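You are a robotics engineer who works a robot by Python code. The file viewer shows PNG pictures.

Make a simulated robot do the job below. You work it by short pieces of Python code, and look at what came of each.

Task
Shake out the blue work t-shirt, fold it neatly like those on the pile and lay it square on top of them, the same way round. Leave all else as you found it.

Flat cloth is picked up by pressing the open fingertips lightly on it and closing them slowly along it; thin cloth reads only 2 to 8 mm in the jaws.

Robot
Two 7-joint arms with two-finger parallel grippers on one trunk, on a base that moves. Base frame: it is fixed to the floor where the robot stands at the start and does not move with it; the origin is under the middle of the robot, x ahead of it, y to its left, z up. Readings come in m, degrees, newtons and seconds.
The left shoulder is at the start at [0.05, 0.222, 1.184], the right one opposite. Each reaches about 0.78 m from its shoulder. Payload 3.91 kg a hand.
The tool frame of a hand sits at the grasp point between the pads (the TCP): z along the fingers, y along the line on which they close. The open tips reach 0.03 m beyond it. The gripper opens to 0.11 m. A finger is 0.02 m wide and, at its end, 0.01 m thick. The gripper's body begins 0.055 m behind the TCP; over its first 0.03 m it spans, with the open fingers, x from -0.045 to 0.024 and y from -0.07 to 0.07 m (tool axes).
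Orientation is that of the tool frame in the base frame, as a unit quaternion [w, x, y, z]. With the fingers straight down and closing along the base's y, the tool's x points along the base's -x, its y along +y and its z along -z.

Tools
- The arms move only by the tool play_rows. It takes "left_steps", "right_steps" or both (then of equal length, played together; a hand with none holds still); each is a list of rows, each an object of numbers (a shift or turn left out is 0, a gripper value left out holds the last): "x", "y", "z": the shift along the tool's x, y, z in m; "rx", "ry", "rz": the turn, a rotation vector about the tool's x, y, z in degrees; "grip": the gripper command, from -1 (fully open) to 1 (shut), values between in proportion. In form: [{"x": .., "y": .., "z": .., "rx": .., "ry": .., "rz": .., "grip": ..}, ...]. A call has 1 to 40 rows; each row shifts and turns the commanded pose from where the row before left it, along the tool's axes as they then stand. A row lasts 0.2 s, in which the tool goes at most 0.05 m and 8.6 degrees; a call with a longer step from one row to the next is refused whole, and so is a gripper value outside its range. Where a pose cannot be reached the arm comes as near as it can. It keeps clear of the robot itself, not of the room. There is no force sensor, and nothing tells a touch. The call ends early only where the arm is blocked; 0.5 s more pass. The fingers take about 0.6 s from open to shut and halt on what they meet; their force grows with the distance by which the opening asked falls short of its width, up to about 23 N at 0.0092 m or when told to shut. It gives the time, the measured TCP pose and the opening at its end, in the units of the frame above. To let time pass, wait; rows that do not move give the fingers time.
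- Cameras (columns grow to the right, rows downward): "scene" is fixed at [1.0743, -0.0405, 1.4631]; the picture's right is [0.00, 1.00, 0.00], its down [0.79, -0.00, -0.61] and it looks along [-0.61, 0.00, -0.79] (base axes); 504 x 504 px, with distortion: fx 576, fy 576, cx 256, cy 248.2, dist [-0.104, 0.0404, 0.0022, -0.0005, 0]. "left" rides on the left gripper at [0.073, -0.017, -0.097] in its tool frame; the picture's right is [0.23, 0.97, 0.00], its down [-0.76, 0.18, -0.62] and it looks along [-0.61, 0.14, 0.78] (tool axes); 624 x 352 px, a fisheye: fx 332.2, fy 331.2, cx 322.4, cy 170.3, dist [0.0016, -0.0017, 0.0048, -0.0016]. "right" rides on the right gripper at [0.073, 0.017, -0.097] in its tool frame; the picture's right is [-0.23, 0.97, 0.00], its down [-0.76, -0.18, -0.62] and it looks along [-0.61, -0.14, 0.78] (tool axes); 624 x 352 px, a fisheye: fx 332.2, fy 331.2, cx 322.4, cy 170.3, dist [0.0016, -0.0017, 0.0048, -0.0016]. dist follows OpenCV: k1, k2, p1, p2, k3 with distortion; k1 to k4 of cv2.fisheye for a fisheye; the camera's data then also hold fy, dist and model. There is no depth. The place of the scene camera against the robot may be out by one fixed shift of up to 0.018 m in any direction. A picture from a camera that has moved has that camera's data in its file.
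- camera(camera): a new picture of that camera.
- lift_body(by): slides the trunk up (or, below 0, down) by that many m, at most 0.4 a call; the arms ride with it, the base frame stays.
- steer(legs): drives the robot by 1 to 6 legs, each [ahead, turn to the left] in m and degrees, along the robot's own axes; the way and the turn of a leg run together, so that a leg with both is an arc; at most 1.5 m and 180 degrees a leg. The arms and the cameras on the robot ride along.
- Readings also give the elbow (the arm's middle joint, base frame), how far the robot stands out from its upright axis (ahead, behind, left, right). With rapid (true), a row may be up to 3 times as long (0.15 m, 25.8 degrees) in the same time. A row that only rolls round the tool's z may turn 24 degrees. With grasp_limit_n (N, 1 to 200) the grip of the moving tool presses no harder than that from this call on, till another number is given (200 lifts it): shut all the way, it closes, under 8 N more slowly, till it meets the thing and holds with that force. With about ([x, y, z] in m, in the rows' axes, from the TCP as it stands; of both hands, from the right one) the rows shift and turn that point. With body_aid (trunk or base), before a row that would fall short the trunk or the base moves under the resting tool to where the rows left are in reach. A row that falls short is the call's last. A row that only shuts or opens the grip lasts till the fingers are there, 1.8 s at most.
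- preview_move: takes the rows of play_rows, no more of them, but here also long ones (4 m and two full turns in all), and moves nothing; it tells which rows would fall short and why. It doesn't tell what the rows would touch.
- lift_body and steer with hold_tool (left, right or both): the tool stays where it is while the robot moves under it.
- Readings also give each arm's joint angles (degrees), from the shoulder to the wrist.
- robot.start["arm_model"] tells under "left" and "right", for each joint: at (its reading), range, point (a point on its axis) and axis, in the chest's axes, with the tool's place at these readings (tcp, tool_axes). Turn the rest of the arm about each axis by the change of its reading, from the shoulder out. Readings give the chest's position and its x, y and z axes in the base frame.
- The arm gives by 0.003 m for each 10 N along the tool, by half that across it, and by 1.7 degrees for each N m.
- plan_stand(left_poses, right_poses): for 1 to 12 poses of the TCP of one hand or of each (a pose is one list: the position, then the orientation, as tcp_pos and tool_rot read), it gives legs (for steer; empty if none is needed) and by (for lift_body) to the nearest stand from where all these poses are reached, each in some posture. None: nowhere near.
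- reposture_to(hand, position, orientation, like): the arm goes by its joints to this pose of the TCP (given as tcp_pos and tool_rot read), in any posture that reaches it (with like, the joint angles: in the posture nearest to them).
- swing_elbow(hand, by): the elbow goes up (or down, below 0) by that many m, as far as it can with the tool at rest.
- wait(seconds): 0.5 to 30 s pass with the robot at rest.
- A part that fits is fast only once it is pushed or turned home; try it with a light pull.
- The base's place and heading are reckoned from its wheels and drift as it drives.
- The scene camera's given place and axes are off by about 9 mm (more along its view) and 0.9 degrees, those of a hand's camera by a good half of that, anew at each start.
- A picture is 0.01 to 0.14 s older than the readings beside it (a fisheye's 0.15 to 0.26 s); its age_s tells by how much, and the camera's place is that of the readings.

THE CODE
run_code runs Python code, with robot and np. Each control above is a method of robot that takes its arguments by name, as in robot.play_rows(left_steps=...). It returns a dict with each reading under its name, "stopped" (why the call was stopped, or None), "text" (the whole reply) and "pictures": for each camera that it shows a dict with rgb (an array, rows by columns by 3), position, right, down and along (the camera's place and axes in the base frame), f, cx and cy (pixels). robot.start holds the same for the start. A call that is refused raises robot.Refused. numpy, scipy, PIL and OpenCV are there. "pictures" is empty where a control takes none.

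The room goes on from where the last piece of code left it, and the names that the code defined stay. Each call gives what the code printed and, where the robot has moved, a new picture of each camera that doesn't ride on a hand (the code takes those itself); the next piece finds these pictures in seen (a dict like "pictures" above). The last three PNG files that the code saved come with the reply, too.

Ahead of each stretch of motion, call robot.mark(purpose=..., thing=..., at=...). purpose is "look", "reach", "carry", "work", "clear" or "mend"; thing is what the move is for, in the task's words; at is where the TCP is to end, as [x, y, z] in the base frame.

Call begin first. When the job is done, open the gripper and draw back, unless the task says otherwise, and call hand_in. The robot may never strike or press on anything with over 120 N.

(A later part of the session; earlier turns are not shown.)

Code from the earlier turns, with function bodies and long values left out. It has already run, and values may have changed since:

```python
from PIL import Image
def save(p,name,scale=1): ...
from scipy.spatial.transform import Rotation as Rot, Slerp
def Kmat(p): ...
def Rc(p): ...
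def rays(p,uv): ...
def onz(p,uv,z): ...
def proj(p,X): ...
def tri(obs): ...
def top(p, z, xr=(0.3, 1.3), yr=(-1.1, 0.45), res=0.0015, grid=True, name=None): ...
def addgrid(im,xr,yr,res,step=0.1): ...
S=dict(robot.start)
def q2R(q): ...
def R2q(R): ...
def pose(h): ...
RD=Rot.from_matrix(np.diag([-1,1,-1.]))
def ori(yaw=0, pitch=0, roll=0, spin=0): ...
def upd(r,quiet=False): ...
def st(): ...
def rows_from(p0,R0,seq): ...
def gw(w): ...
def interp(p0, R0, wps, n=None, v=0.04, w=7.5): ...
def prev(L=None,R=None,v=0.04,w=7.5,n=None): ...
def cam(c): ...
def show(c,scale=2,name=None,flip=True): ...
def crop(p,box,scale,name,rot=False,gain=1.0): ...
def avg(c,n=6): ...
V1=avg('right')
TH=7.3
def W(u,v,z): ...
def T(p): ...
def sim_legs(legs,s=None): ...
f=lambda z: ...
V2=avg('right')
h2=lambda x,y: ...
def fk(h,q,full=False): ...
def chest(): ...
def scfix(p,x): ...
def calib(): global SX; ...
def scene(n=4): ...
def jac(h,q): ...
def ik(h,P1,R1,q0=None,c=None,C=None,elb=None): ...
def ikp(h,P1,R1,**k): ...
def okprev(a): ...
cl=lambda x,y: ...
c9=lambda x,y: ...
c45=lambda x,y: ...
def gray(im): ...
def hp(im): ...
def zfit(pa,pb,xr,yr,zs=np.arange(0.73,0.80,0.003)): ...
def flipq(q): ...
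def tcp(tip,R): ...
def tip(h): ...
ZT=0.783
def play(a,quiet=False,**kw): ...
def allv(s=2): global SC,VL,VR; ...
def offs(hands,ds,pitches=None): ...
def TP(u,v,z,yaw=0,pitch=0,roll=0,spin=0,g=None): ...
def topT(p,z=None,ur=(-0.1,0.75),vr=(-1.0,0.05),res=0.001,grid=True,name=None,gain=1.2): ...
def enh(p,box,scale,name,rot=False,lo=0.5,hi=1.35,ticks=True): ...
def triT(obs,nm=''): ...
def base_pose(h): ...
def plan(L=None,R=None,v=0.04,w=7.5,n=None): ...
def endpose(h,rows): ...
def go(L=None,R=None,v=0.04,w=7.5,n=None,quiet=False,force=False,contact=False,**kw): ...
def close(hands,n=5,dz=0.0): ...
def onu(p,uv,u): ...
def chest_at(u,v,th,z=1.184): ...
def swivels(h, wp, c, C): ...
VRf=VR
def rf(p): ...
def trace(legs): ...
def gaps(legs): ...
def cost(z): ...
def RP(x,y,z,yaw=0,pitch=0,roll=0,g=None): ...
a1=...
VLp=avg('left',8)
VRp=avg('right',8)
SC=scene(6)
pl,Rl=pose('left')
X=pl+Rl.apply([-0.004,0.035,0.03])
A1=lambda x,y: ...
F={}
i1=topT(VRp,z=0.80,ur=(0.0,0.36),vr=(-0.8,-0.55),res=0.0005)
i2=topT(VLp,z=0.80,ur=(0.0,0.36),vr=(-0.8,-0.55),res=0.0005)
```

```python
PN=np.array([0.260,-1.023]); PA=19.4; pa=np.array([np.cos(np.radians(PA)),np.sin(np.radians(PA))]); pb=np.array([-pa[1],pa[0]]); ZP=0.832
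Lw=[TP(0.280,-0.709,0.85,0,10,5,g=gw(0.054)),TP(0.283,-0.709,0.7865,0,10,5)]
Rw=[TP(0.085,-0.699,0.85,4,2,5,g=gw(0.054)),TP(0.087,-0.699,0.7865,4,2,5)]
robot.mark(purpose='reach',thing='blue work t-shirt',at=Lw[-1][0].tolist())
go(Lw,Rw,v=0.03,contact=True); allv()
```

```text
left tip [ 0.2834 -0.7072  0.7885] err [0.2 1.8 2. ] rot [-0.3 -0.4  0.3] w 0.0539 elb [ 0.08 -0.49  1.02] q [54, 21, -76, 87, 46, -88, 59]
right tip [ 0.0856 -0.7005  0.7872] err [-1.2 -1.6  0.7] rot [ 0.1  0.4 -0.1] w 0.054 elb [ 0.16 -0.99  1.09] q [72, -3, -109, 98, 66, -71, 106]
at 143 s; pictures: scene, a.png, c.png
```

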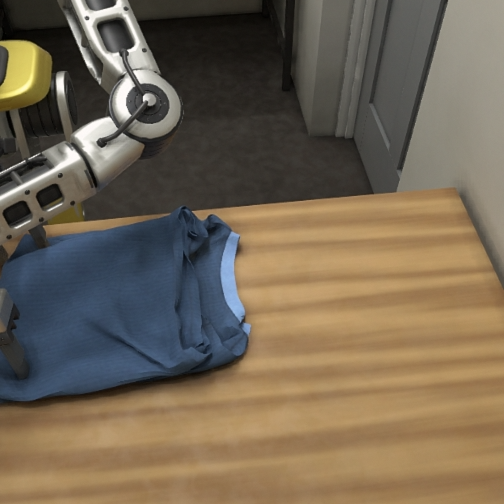

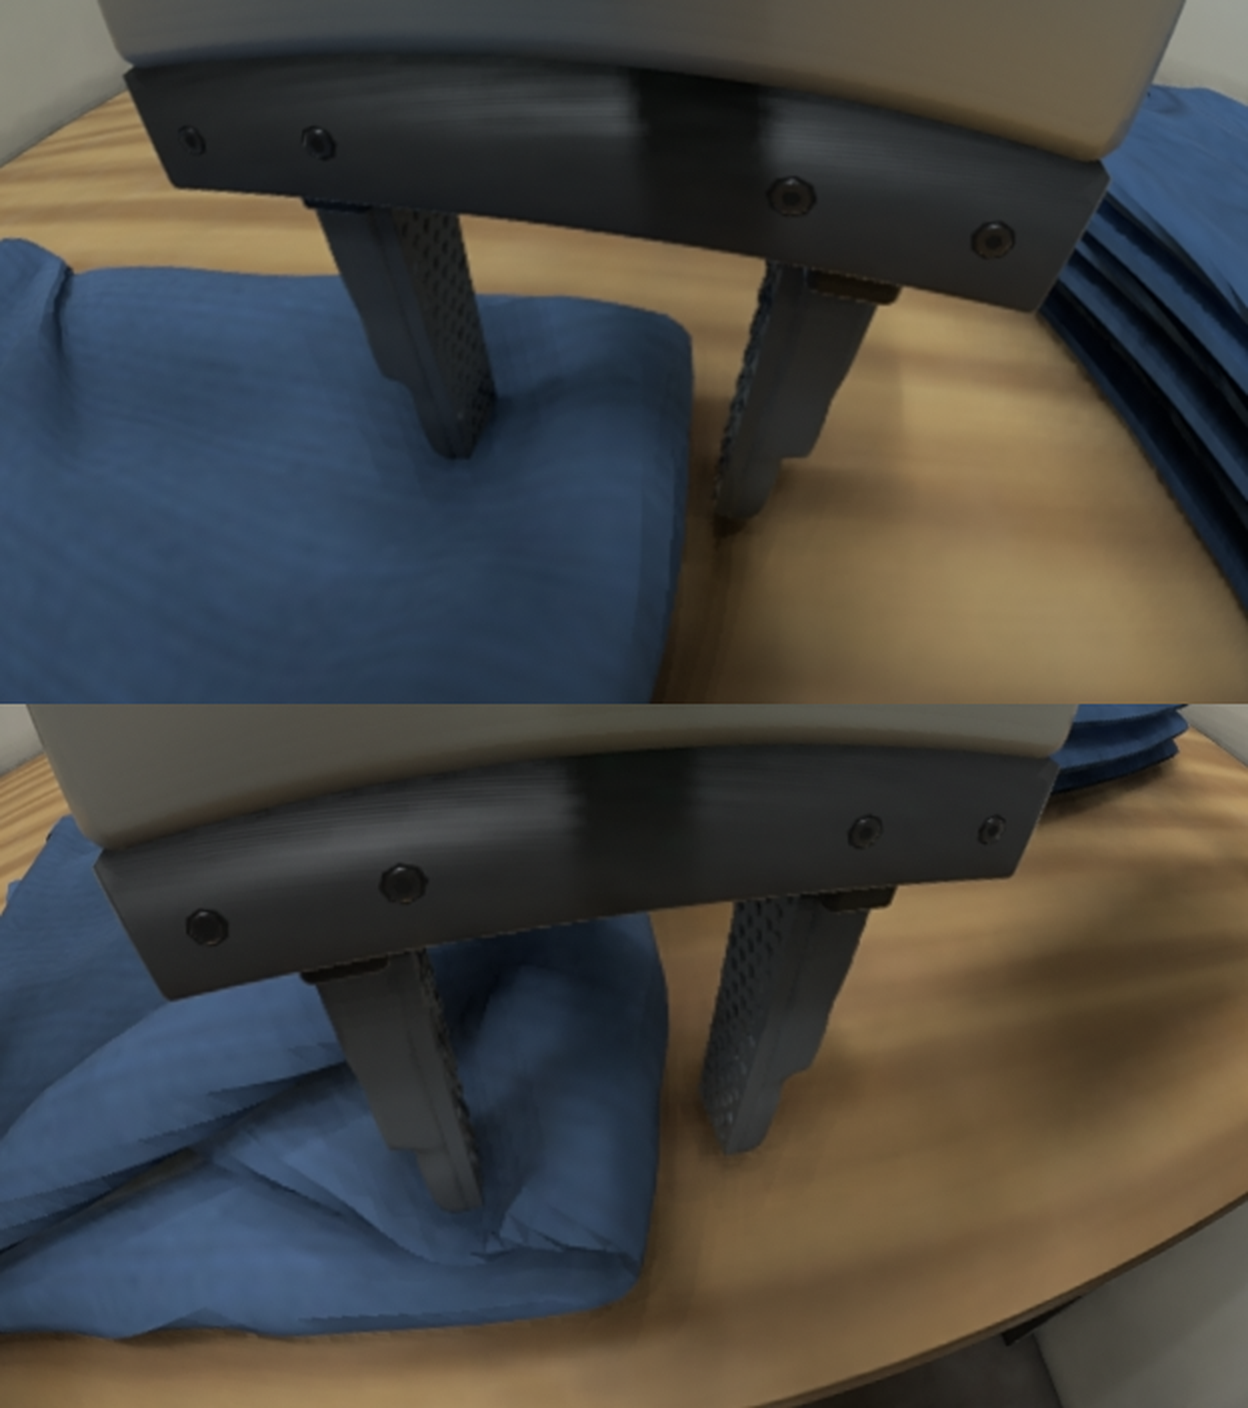

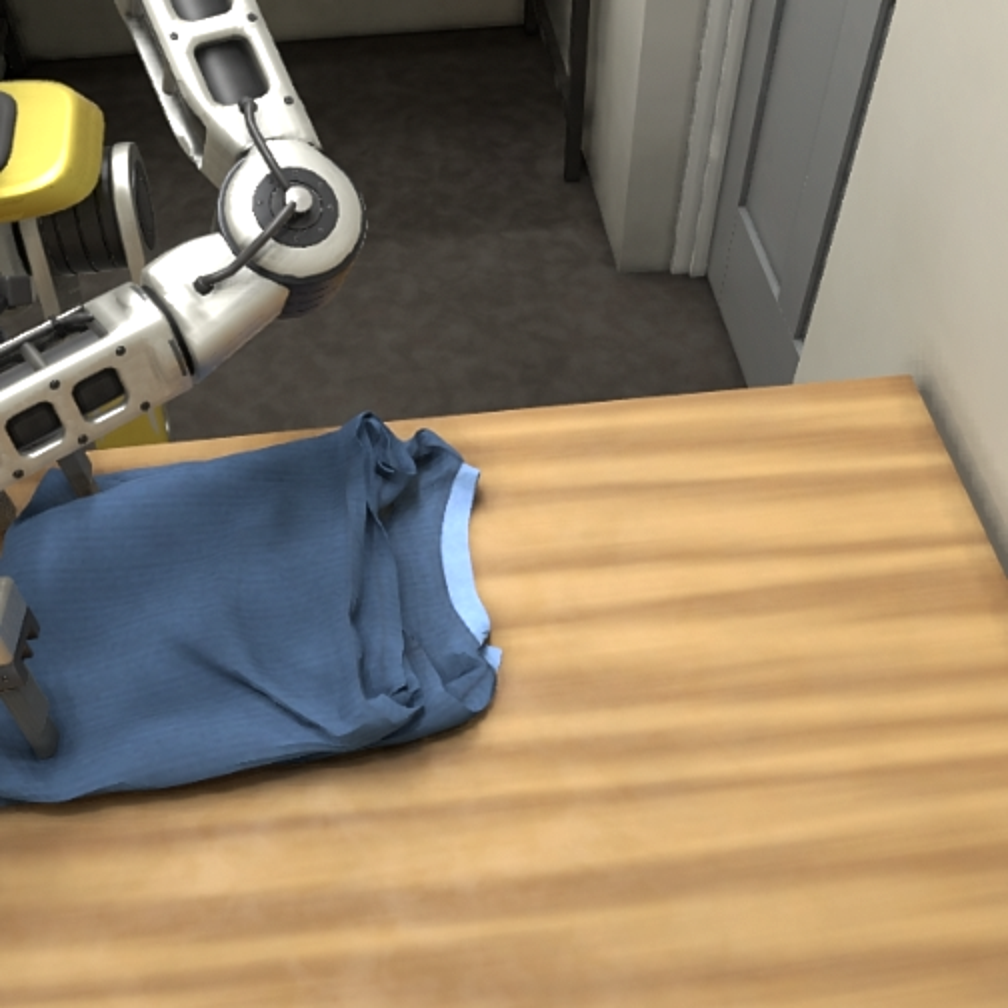

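```python
def HP(u,v,z,psi,tau,pit,g=None):
    R=Rot.from_euler('z',TH+psi,degrees=True)*Rot.from_euler('x',-tau,degrees=True)*Rot.from_euler('y',-pit,degrees=True)*RD
    return (tcp(W(u,v,z),R),R,g)
HS=0.098
def PAIR(C,z,psi,tau,pl=-8,pr=-8,g=None,tr=None):
    d=HS*np.array([np.cos(np.radians(psi)),np.sin(np.radians(psi))]); C=np.array(C)
    return HP(*(C+d),z,psi,tau,pl,g),HP(*(C-d),z,psi,tau if tr is None else tr,pr,g)
def split(ps): return [p[0] for p in ps],[p[1] for p in ps]
PS=90+PA
lift=[PAIR((0.20,-0.69),0.87,0,-12,-2,-2),PAIR((0.26,-0.66),1.05,8,-10,18,14),PAIR((0.32,-0.68),1.16,35,18,20,20),PAIR((0.42,-0.78),1.19,78,52,5,8),PAIR(PN+0.335*pa,1.18,PS,78,-10,-8)]
lay=[PAIR(PN+0.33*pa,1.13,PS,75,-10,-8),PAIR(PN+0.08*pa,0.90,PS,55,-12,-8),PAIR(PN+0.025*pa,0.853,PS,52,-12,-8)]
L_,R_=split(lift); prev(L_,R_)
L_,R_=split(lift+lay); prev(L_,R_,v=0.048,w=8.5)
for h,k in(('left',0),('right',1)):
    for seed in([30,5,0,100,0,-40,100*(1-2*k)],):
        q=ikp(h,*lay[-1][k][:2],q0=seed)
```

```text
28 rows: every row is in reach
34 rows: every row is in reach
left [ 0.753 -0.591  0.871] err 0.0mm 0.0deg [13, -18, -60, 87, -44, -81, 158] elbow [ 0.43 -0.4   0.91] v -0.70
right [ 0.841 -0.768  0.871] err 0.0mm 0.0deg [-9, 25, 7, 116, 28, -56, -97] elbow [ 0.43 -0.88  0.91] v -1.17
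at 143 s; pictures: scene
```

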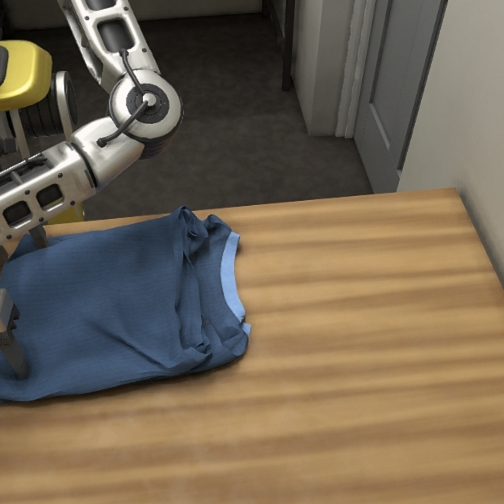

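```python
gs=np.linspace(gw(0.054),1,7)[1:]
Lw=[TP(0.283,-0.709,0.7865-0.001*i/6,0,10-14*(i+1)/6,5,g=g) for i,g in enumerate(gs)]+[TP(0.283,-0.709,0.7855,0,-4,5,g=1)]
Rw=[TP(0.087,-0.699,0.7865-0.001*i/6,4,2-6*(i+1)/6,5,g=g) for i,g in enumerate(gs)]+[TP(0.087,-0.699,0.7855,4,-4,5,g=1)]
robot.mark(purpose='carry',thing='blue work t-shirt',at=lay[-1][0][0].tolist())
go(Lw,Rw,n=[1]*7,contact=True)
L_,R_=split([PAIR((0.195,-0.695),0.88,-2,-12,-2,-2,g=1)])
go(L_,R_,v=0.025); allv()
```

```text
left tip [ 0.2843 -0.7091  0.7882] err [1.3 0.1 2.7] rot [-0.  -0.6 -0. ] w 0.0087 elb [ 0.1  -0.52  1.03] q [57, 15, -72, 72, 57, -94, 49]
right tip [ 0.0857 -0.7013  0.7884] err [-1.  -2.4  2.9] rot [-0.2 -0.   0.1] w 0.0078 elb [ 0.16 -0.99  1.08] q [71, -2, -106, 94, 72, -71, 100]
left tip [ 0.292  -0.6973  0.8774] err [-1.1  0.9 -2.6] rot [ 0.2  0.3 -0.1] w 0.0079 elb [ 0.12 -0.52  1.08] q [68, 15, -75, 78, 62, -105, 53]
right tip [ 0.0966 -0.6934  0.8797] err [-0.2 -1.8 -0.3] rot [-0.1  0.2 -0.1] w 0.007 elb [ 0.17 -1.02  1.12] q [78, 4, -97, 106, 75, -74, 109]
at 146 s; pictures: scene, a.png, c.png
```

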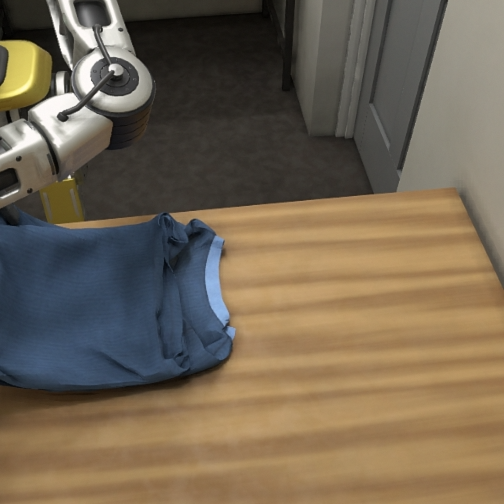

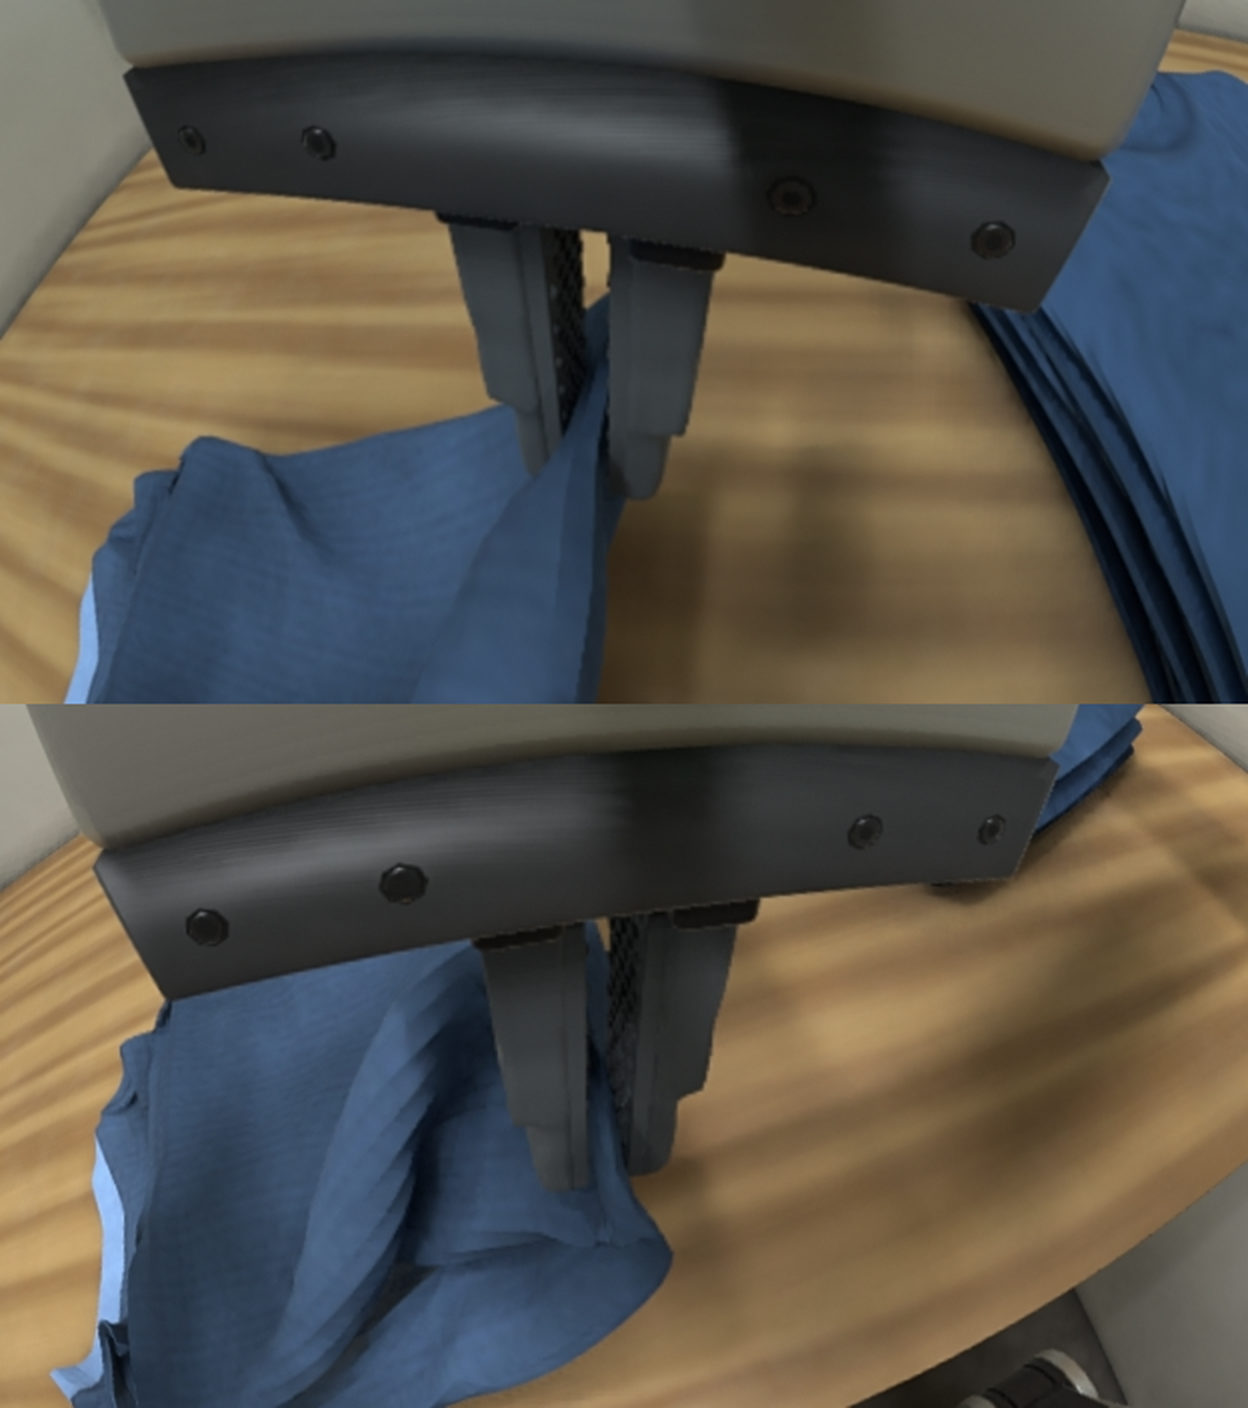

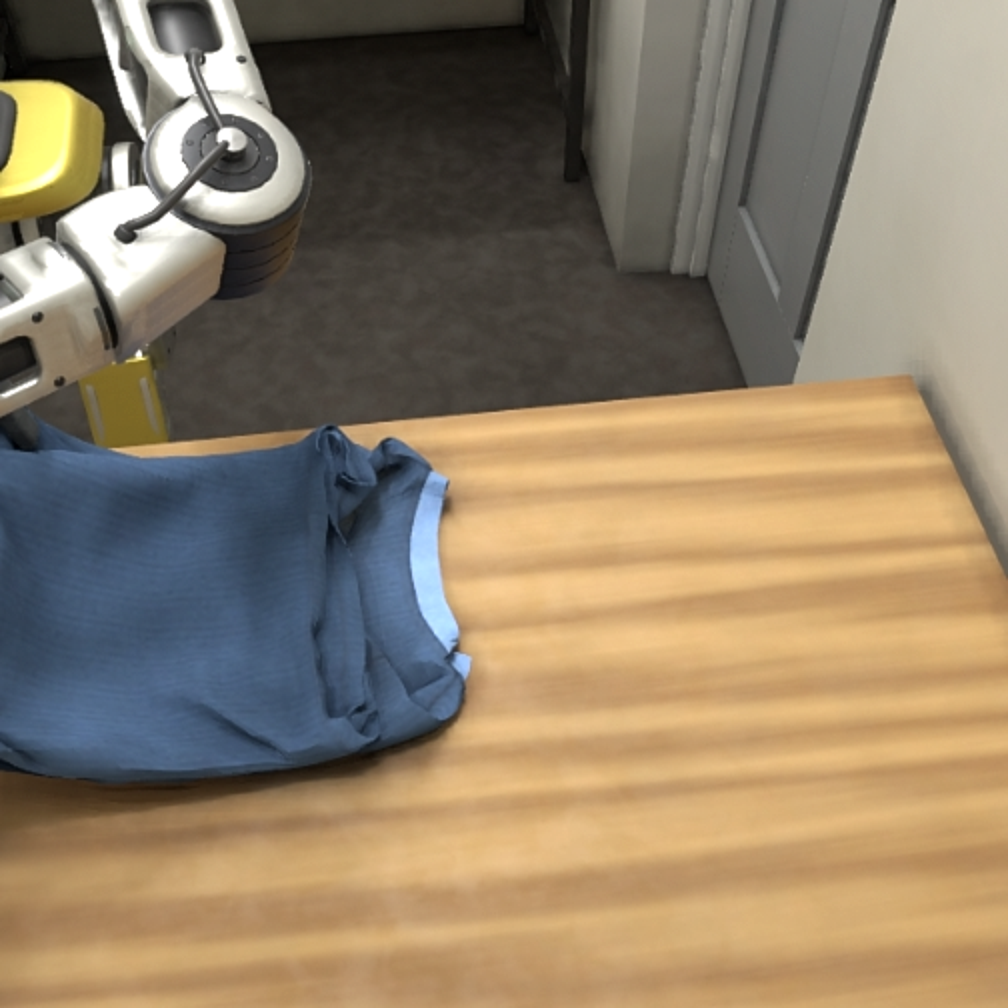

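```python
L_,R_=split([PAIR((0.255,-0.655),1.04,5,-10,14,12),PAIR((0.32,-0.65),1.16,32,15,17,17)])
go(L_,R_,v=0.028,w=5); allv()
```

```text
left tip [ 0.4016 -0.5989  1.1617] err [-1.4 -1.1  1.7] rot [ 0.1 -0.5  0.4] w 0.0077 elb [ 0.11 -0.45  1.22] q [97, 30, -64, 71, 75, -99, 68]
right tip [ 0.2353 -0.7024  1.159 ] err [-1.5 -0.7 -1. ] rot [0.5 0.1 0.5] w 0.0072 elb [ 0.14 -0.97  1.31] q [116, -6, -84, 79, 92, -101, 54]
at 150 s; pictures: scene, a.png, c.png
```

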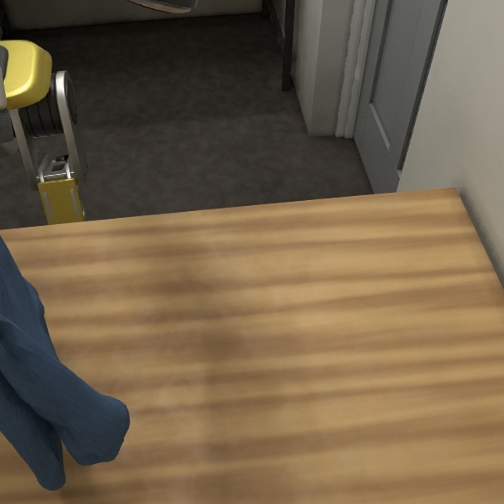

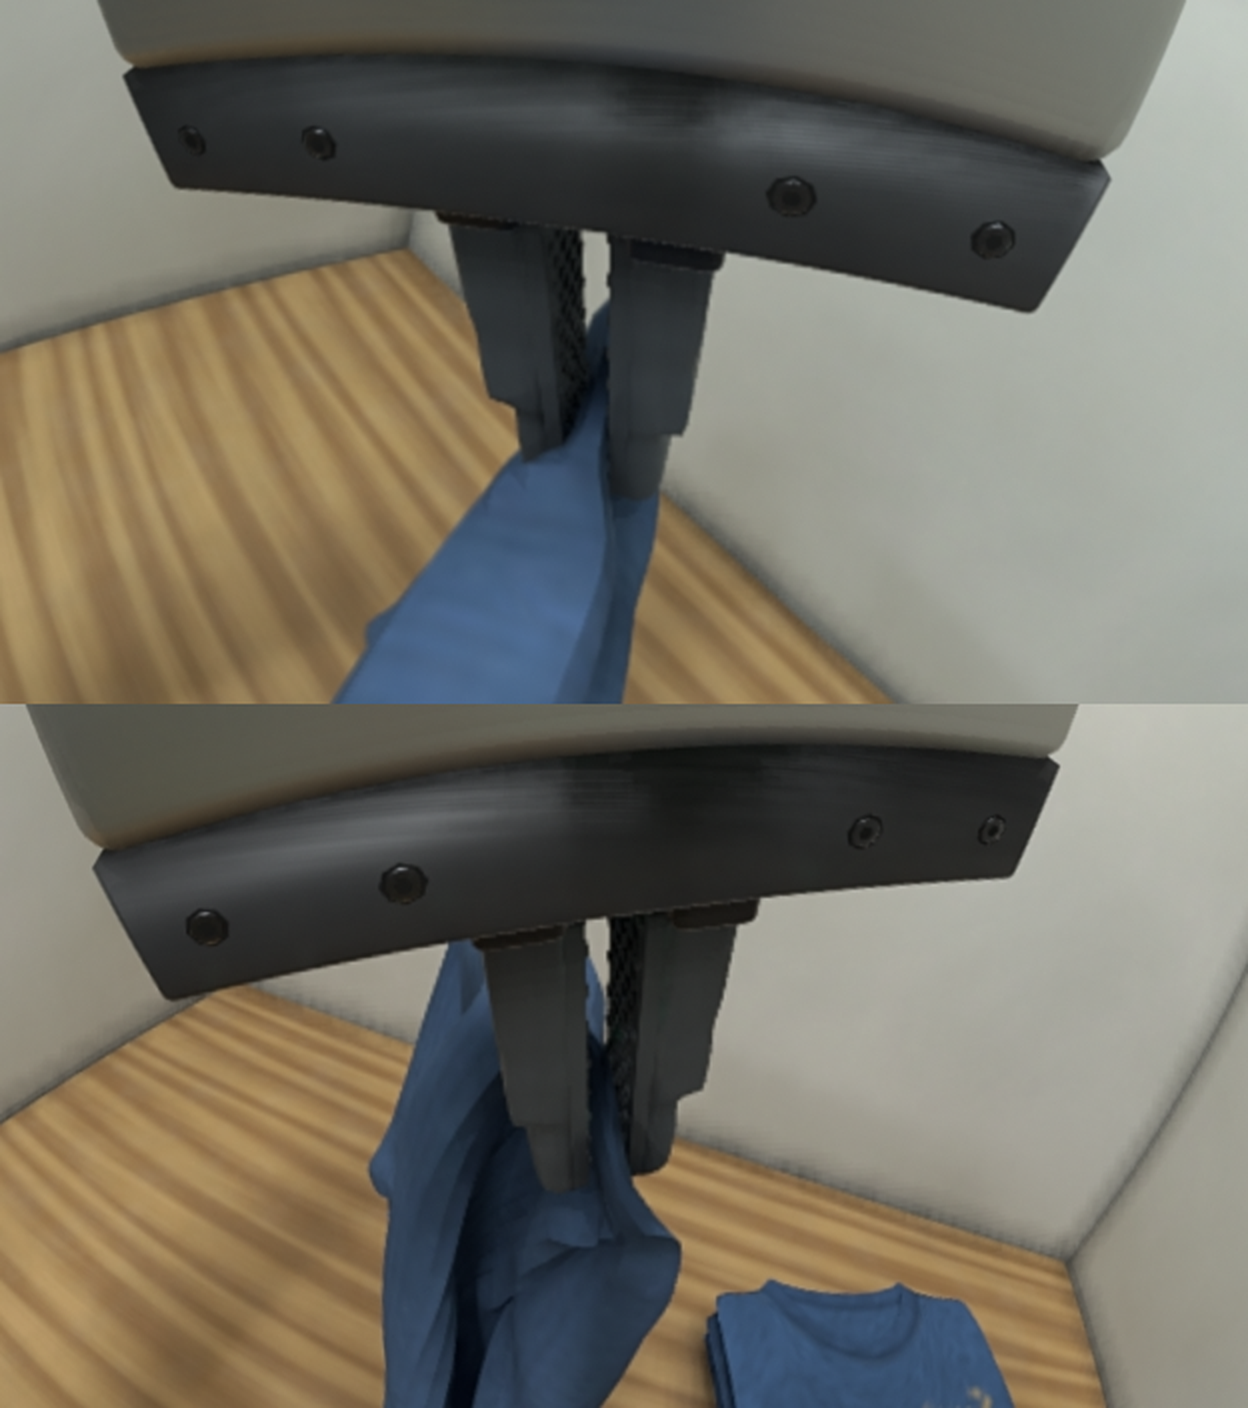

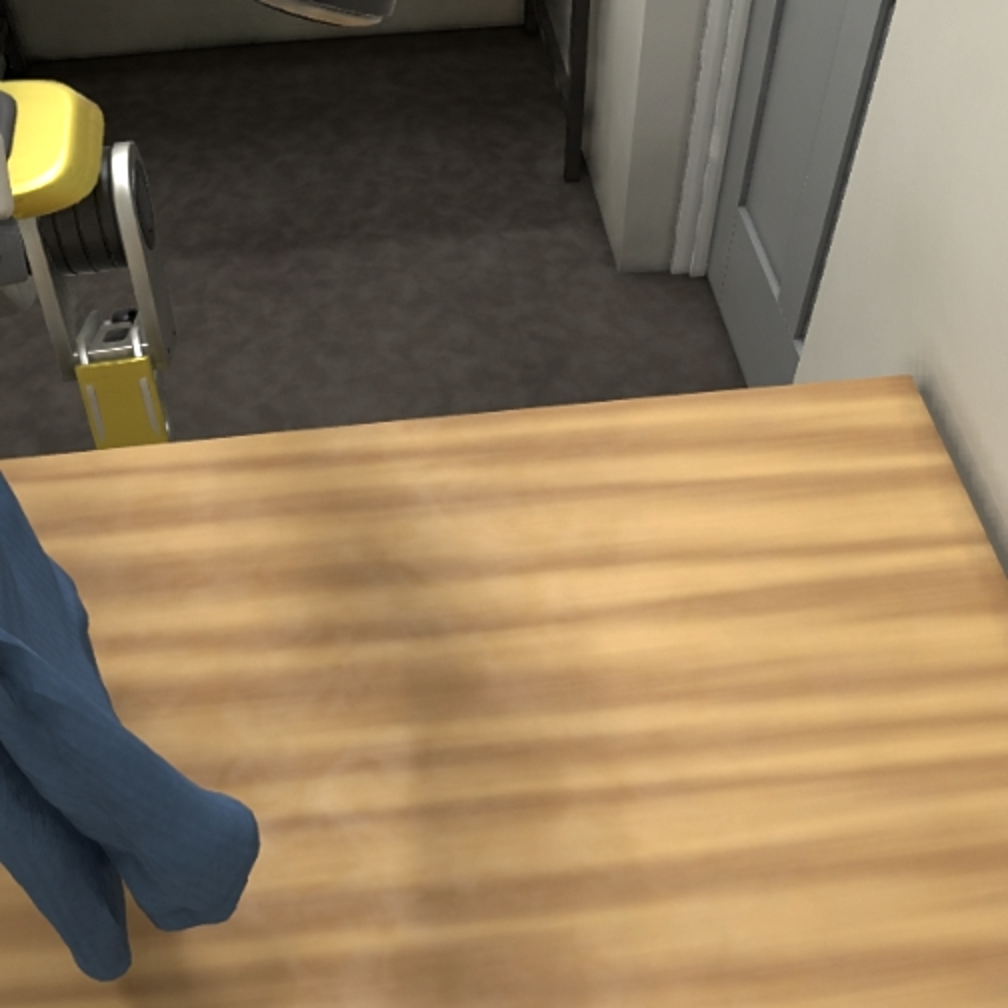

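```python
VR3=avg('right',4)
rr=lambda x,y:((1248-x)/2-0.25,(1408-y)/2-0.25)
print('pile far now',T(onz(VR3,[rr(719,1294),rr(965,1302)],0.828))[:,:2].round(3).tolist(),T(onz(VR3,[rr(770,1280),rr(899,1284)],0.82))[:,:2].round(3).tolist())
L_,R_=split([PAIR((0.42,-0.77),1.19,76,50,6,8),PAIR(PN+0.335*pa,1.185,PS,76,-8,-6)])
go(L_,R_,v=0.03,w=6); allv()
```

```text
pile far now [[0.527, -0.779], [0.618, -1.035]] [[0.573, -0.823], [0.624, -0.96]]
left tip [ 0.5449 -0.8205  1.187 ] err [ 1.6 -1.   2. ] rot [-0.2  0.  -0.2] w 0.0075 elb [ 0.14 -0.65  1.19] q [90, -11, -75, 46, 10, -67, 164]
right tip [ 0.6108 -0.9986  1.1862] err [1.6 5.8 1.2] rot [ 0.1 -0.5 -0.2] w 0.0069 elb [ 0.14 -1.17  1.24] q [103, 34, -104, 60, 55, -20, -42]
at 155 s; pictures: scene, a.png, c.png
```

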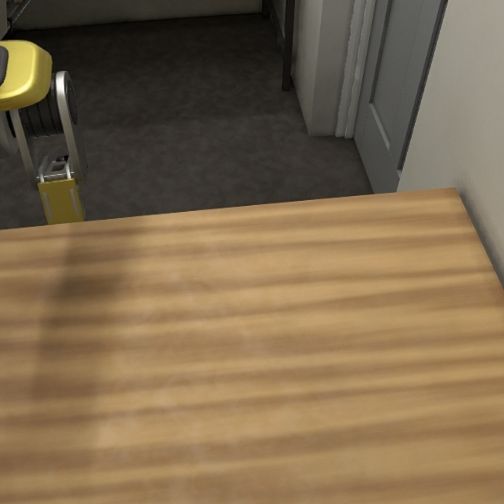

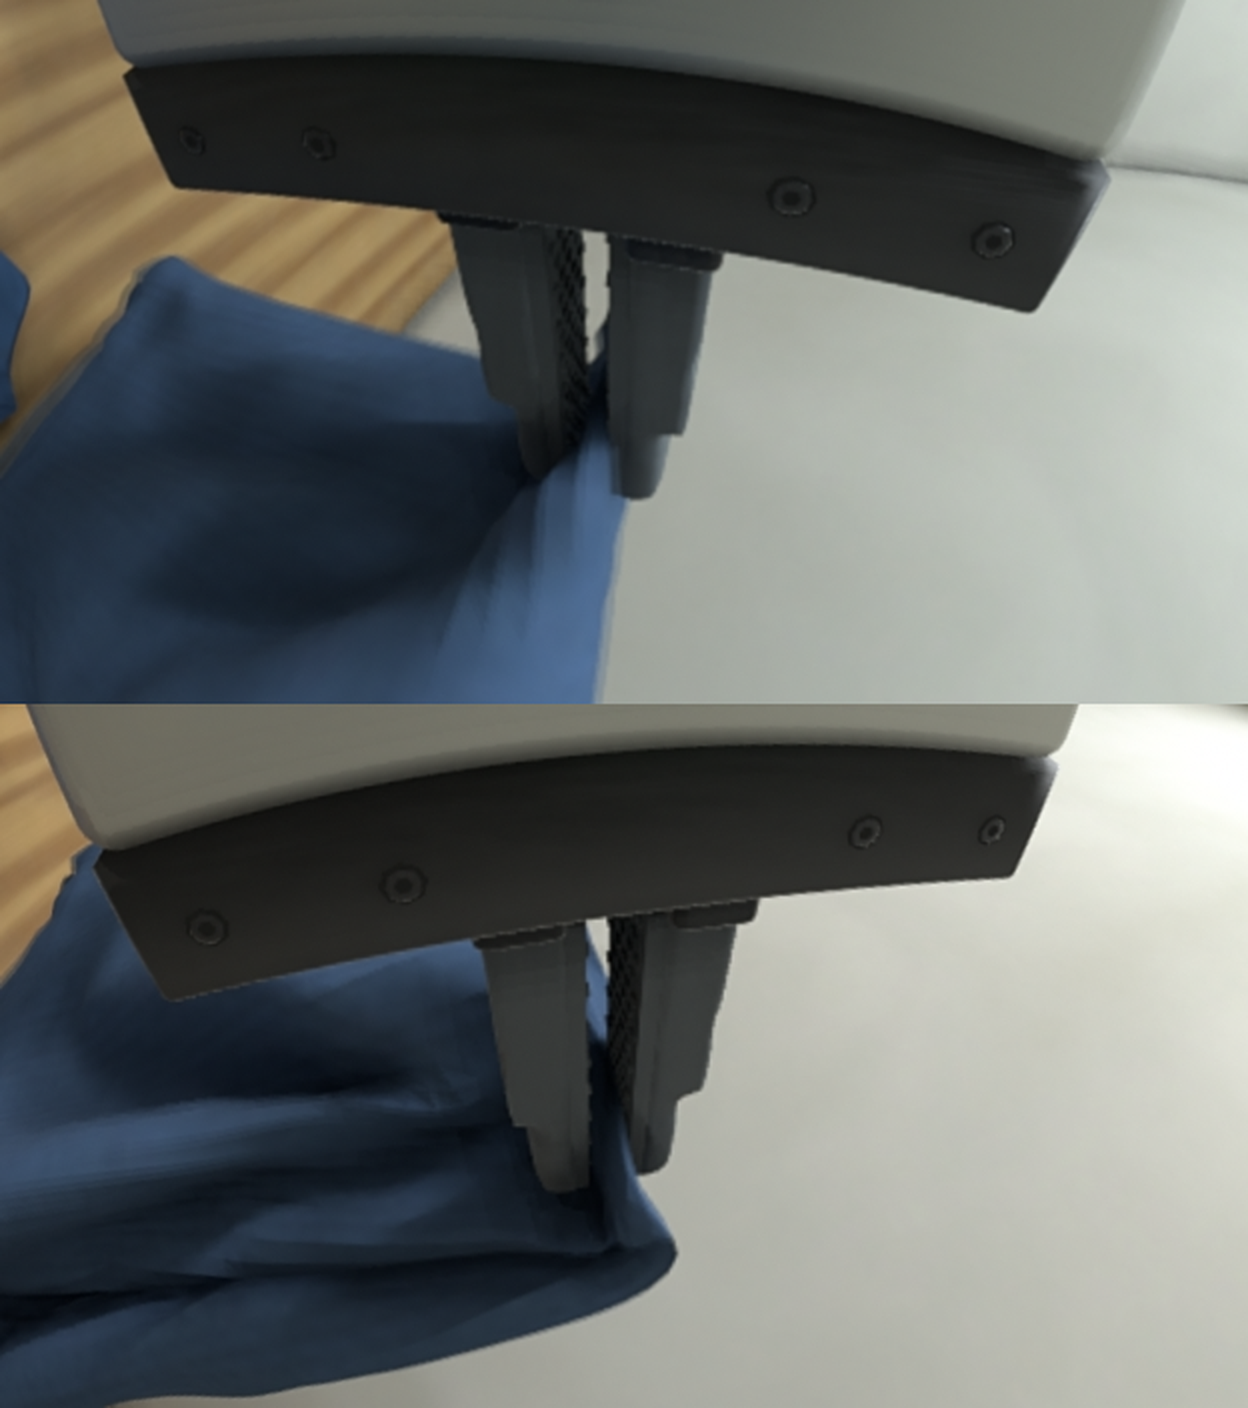

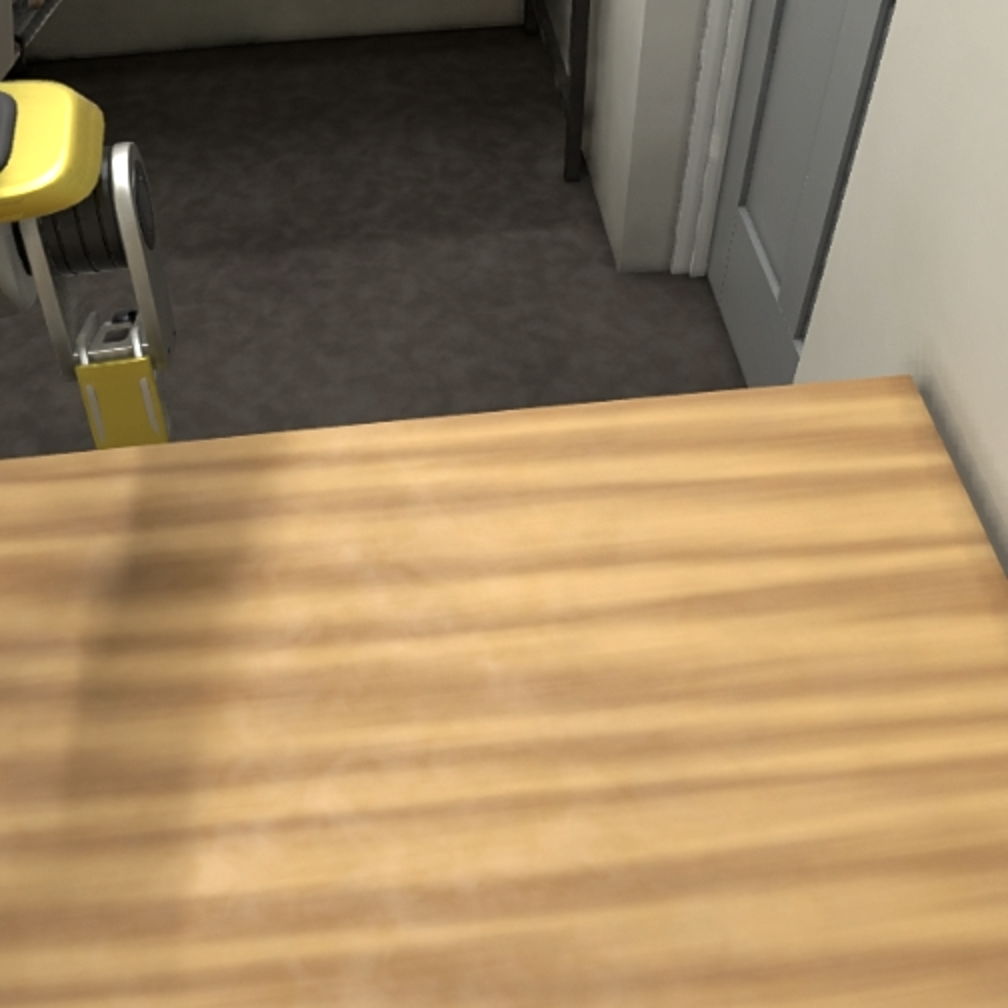

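```python
r=robot.camera(camera='right'); upd(r,True); st()
print('table right edge',T(onz(VR3,[rr(1072,1260),rr(1108,1400)],ZT))[:,:2].round(3).tolist(), T(onz(VRp,[rr(1085,712),rr(1245,858)],ZT))[:,:2].round(3).tolist(),T(onz(VLp,[(20,208),(0,178)],ZT))[:,:2].round(3).tolist())
print(T(np.array(S['right_elbow'])),T(tip('right')),T(tip('left')))
VL=avg('left',4); VR=avg('right',4)
enh(VL,(330,0,624,330),3,'a.png',rot=True,lo=0.1,hi=1.8)
enh(VR,(330,0,624,330),3,'b.png',rot=True,lo=0.1,hi=1.8)
```

```text
t 154.5 stopped None
  left [ 1.0271 -0.4568  1.1943] z [ 0.92  0.31 -0.24] y [-0.22 -0.11 -0.97] w 0.0075 elb [ 0.64 -0.33  1.19] q [90, -11, -75, 46, 10, -67, 164]
  right [ 1.1156 -0.6264  1.1934] z [ 0.91  0.35 -0.24] y [-0.21 -0.11 -0.97] w 0.0069 elb [ 0.7  -0.85  1.24] q [103, 34, -104, 60, 55, -20, -42]
  base [0.3306, -0.5378, 11.1] chest [0.3317, -0.5385, 1.1832] out [0.787, 0.293, 0.293, 0.438]
table right edge [[0.818, -1.271], [0.575, -1.266]] [[0.443, -1.267], [0.206, -1.249]] [[0.802, -1.284], [0.675, -1.27]]
[ 0.14318018 -1.17169034  1.2395    ] [ 0.61084405 -0.99864617  1.18622809] [ 0.54486943 -0.8204936   1.18699963]
at 156 s; pictures: a.png, b.png
```

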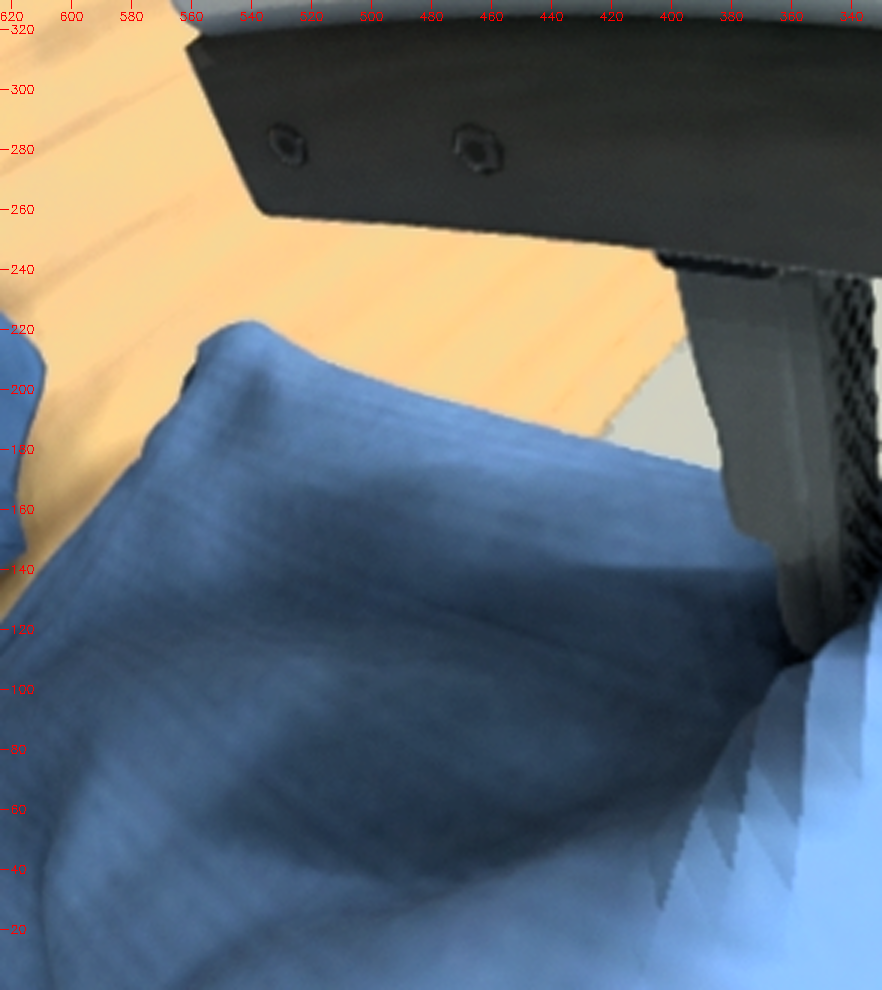

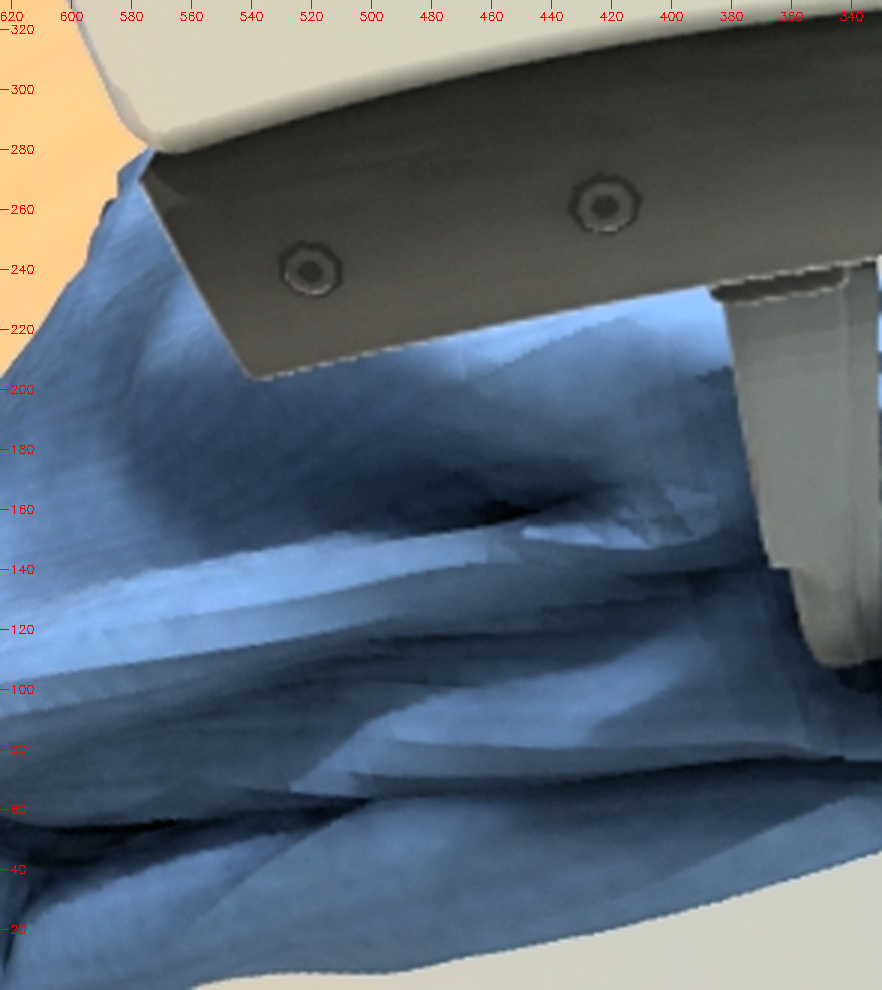

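```python
PN=np.array([0.266,-1.017])
L_,R_=split([PAIR(PN+0.366*pa+0.012*pb,1.187,PS,77,-10,-6)])
go(L_,R_,v=0.02); print(S['stands out'])
r=upd(robot.swing_elbow(hand='right',by=-0.2)); print([l for l in r['text'].split('\n') if not l.startswith(('left_','right_'))])
print(T(np.array(S['right_elbow'])),T(tip('right')),T(tip('left')))
```

```text
left tip [ 0.5744 -0.7917  1.1865] err [-0.3 -0.  -0.5] rot [-0.2  0.1 -0.2] w 0.0075 elb [ 0.15 -0.64  1.19] q [90, -9, -74, 41, 10, -58, 161]
right tip [ 0.6389 -0.9788  1.186 ] err [-0.6 -2.4 -1. ] rot [-0.1 -0.1  0.2] w 0.0069 elb [ 0.16 -1.13  1.23] q [102, 25, -106, 47, 64, -16, -49]
[0.816, 0.293, 0.293, 0.395]
t 160.2 stopped None
  left [ 1.0514 -0.4241  1.1922] z [ 0.93  0.27 -0.23] y [-0.2  -0.11 -0.97] w 0.0075 elb [ 0.63 -0.32  1.19] q [90, -9, -74, 41, 10, -58, 161]
  right [ 1.141  -0.6027  1.1928] z [ 0.91  0.34 -0.23] y [-0.21 -0.1  -0.97] w 0.0069 elb [ 0.71 -0.75  1.12] q [74, 11, -21, 47, 29, -40, -94]
  base [0.3306, -0.5377, 11.1] chest [0.3318, -0.5389, 1.1835] out [0.817, 0.293, 0.293, 0.334]
['time: 160.2', 'right hand out of reach, approached as far as the arm can: row 1', 'trunk travel left (down, up): [-0.426, 0.057]', 'robot x, y, heading: [0.3306, -0.5377, 11.1]', 'stands out: [0.817, 0.293, 0.293, 0.334]', 'chest position: [0.3318, -0.5389, 1.1835]', 'chest axes: [[0.9818, 0.1901, -0.0002], [-0.1901, 0.9818, 0.0002], [0.0002, -0.0002, 1.0]]']
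[ 0.16890833 -1.07316084  1.1218    ] [ 0.63919471 -0.97858215  1.18600628] [ 0.57343839 -0.79214277  1.18544522]
at 160 s; pictures: scene
```

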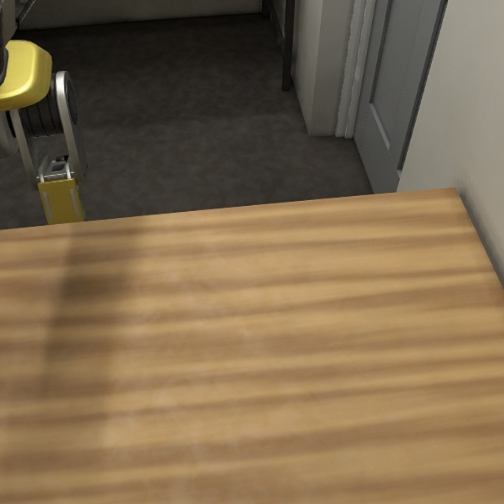

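```python
def PL(s,z,tau,b=0.0,pl=-12,pr=-10,g=None,dpsi=0): return PAIR(PN+s*pa+b*pb,z,PS+dpsi,tau,pl,pr,g)
seg1=[PL(0.355,1.142,74,0.002,-10,-7),PL(0.30,1.098,70,0,-11,-8),PL(0.20,1.005,62)]
seg2=[PL(0.08,0.897,55),PL(0.04,0.862,53)]
L_,R_=split(seg1+seg2); prev(L_,R_,v=0.028)
L_,R_=split(seg1)
robot.mark(purpose='carry',thing='blue work t-shirt',at=PL(0.025,0.85,52)[0][0].tolist())
go(L_,R_,v=0.028); print(S['stands out']); allv()
```

```text
18 rows: every row is in reach
left tip [ 0.4225 -0.8565  1.0042] err [ 0.2  1.7 -0.8] rot [ 0.1 -0.1 -0.1] w 0.0075 elb [ 0.1  -0.64  1.02] q [54, -7, -61, 79, -12, -83, 160]
right tip [ 0.4868 -1.0415  1.0042] err [-0.6  1.4 -0.8] rot [ 0.3  0.2 -0.2] w 0.0069 elb [ 0.05 -1.16  0.97] q [34, 28, -16, 96, 22, -59, -80]
[0.663, 0.293, 0.293, 0.424]
at 164 s; pictures: scene, a.png, c.png
```

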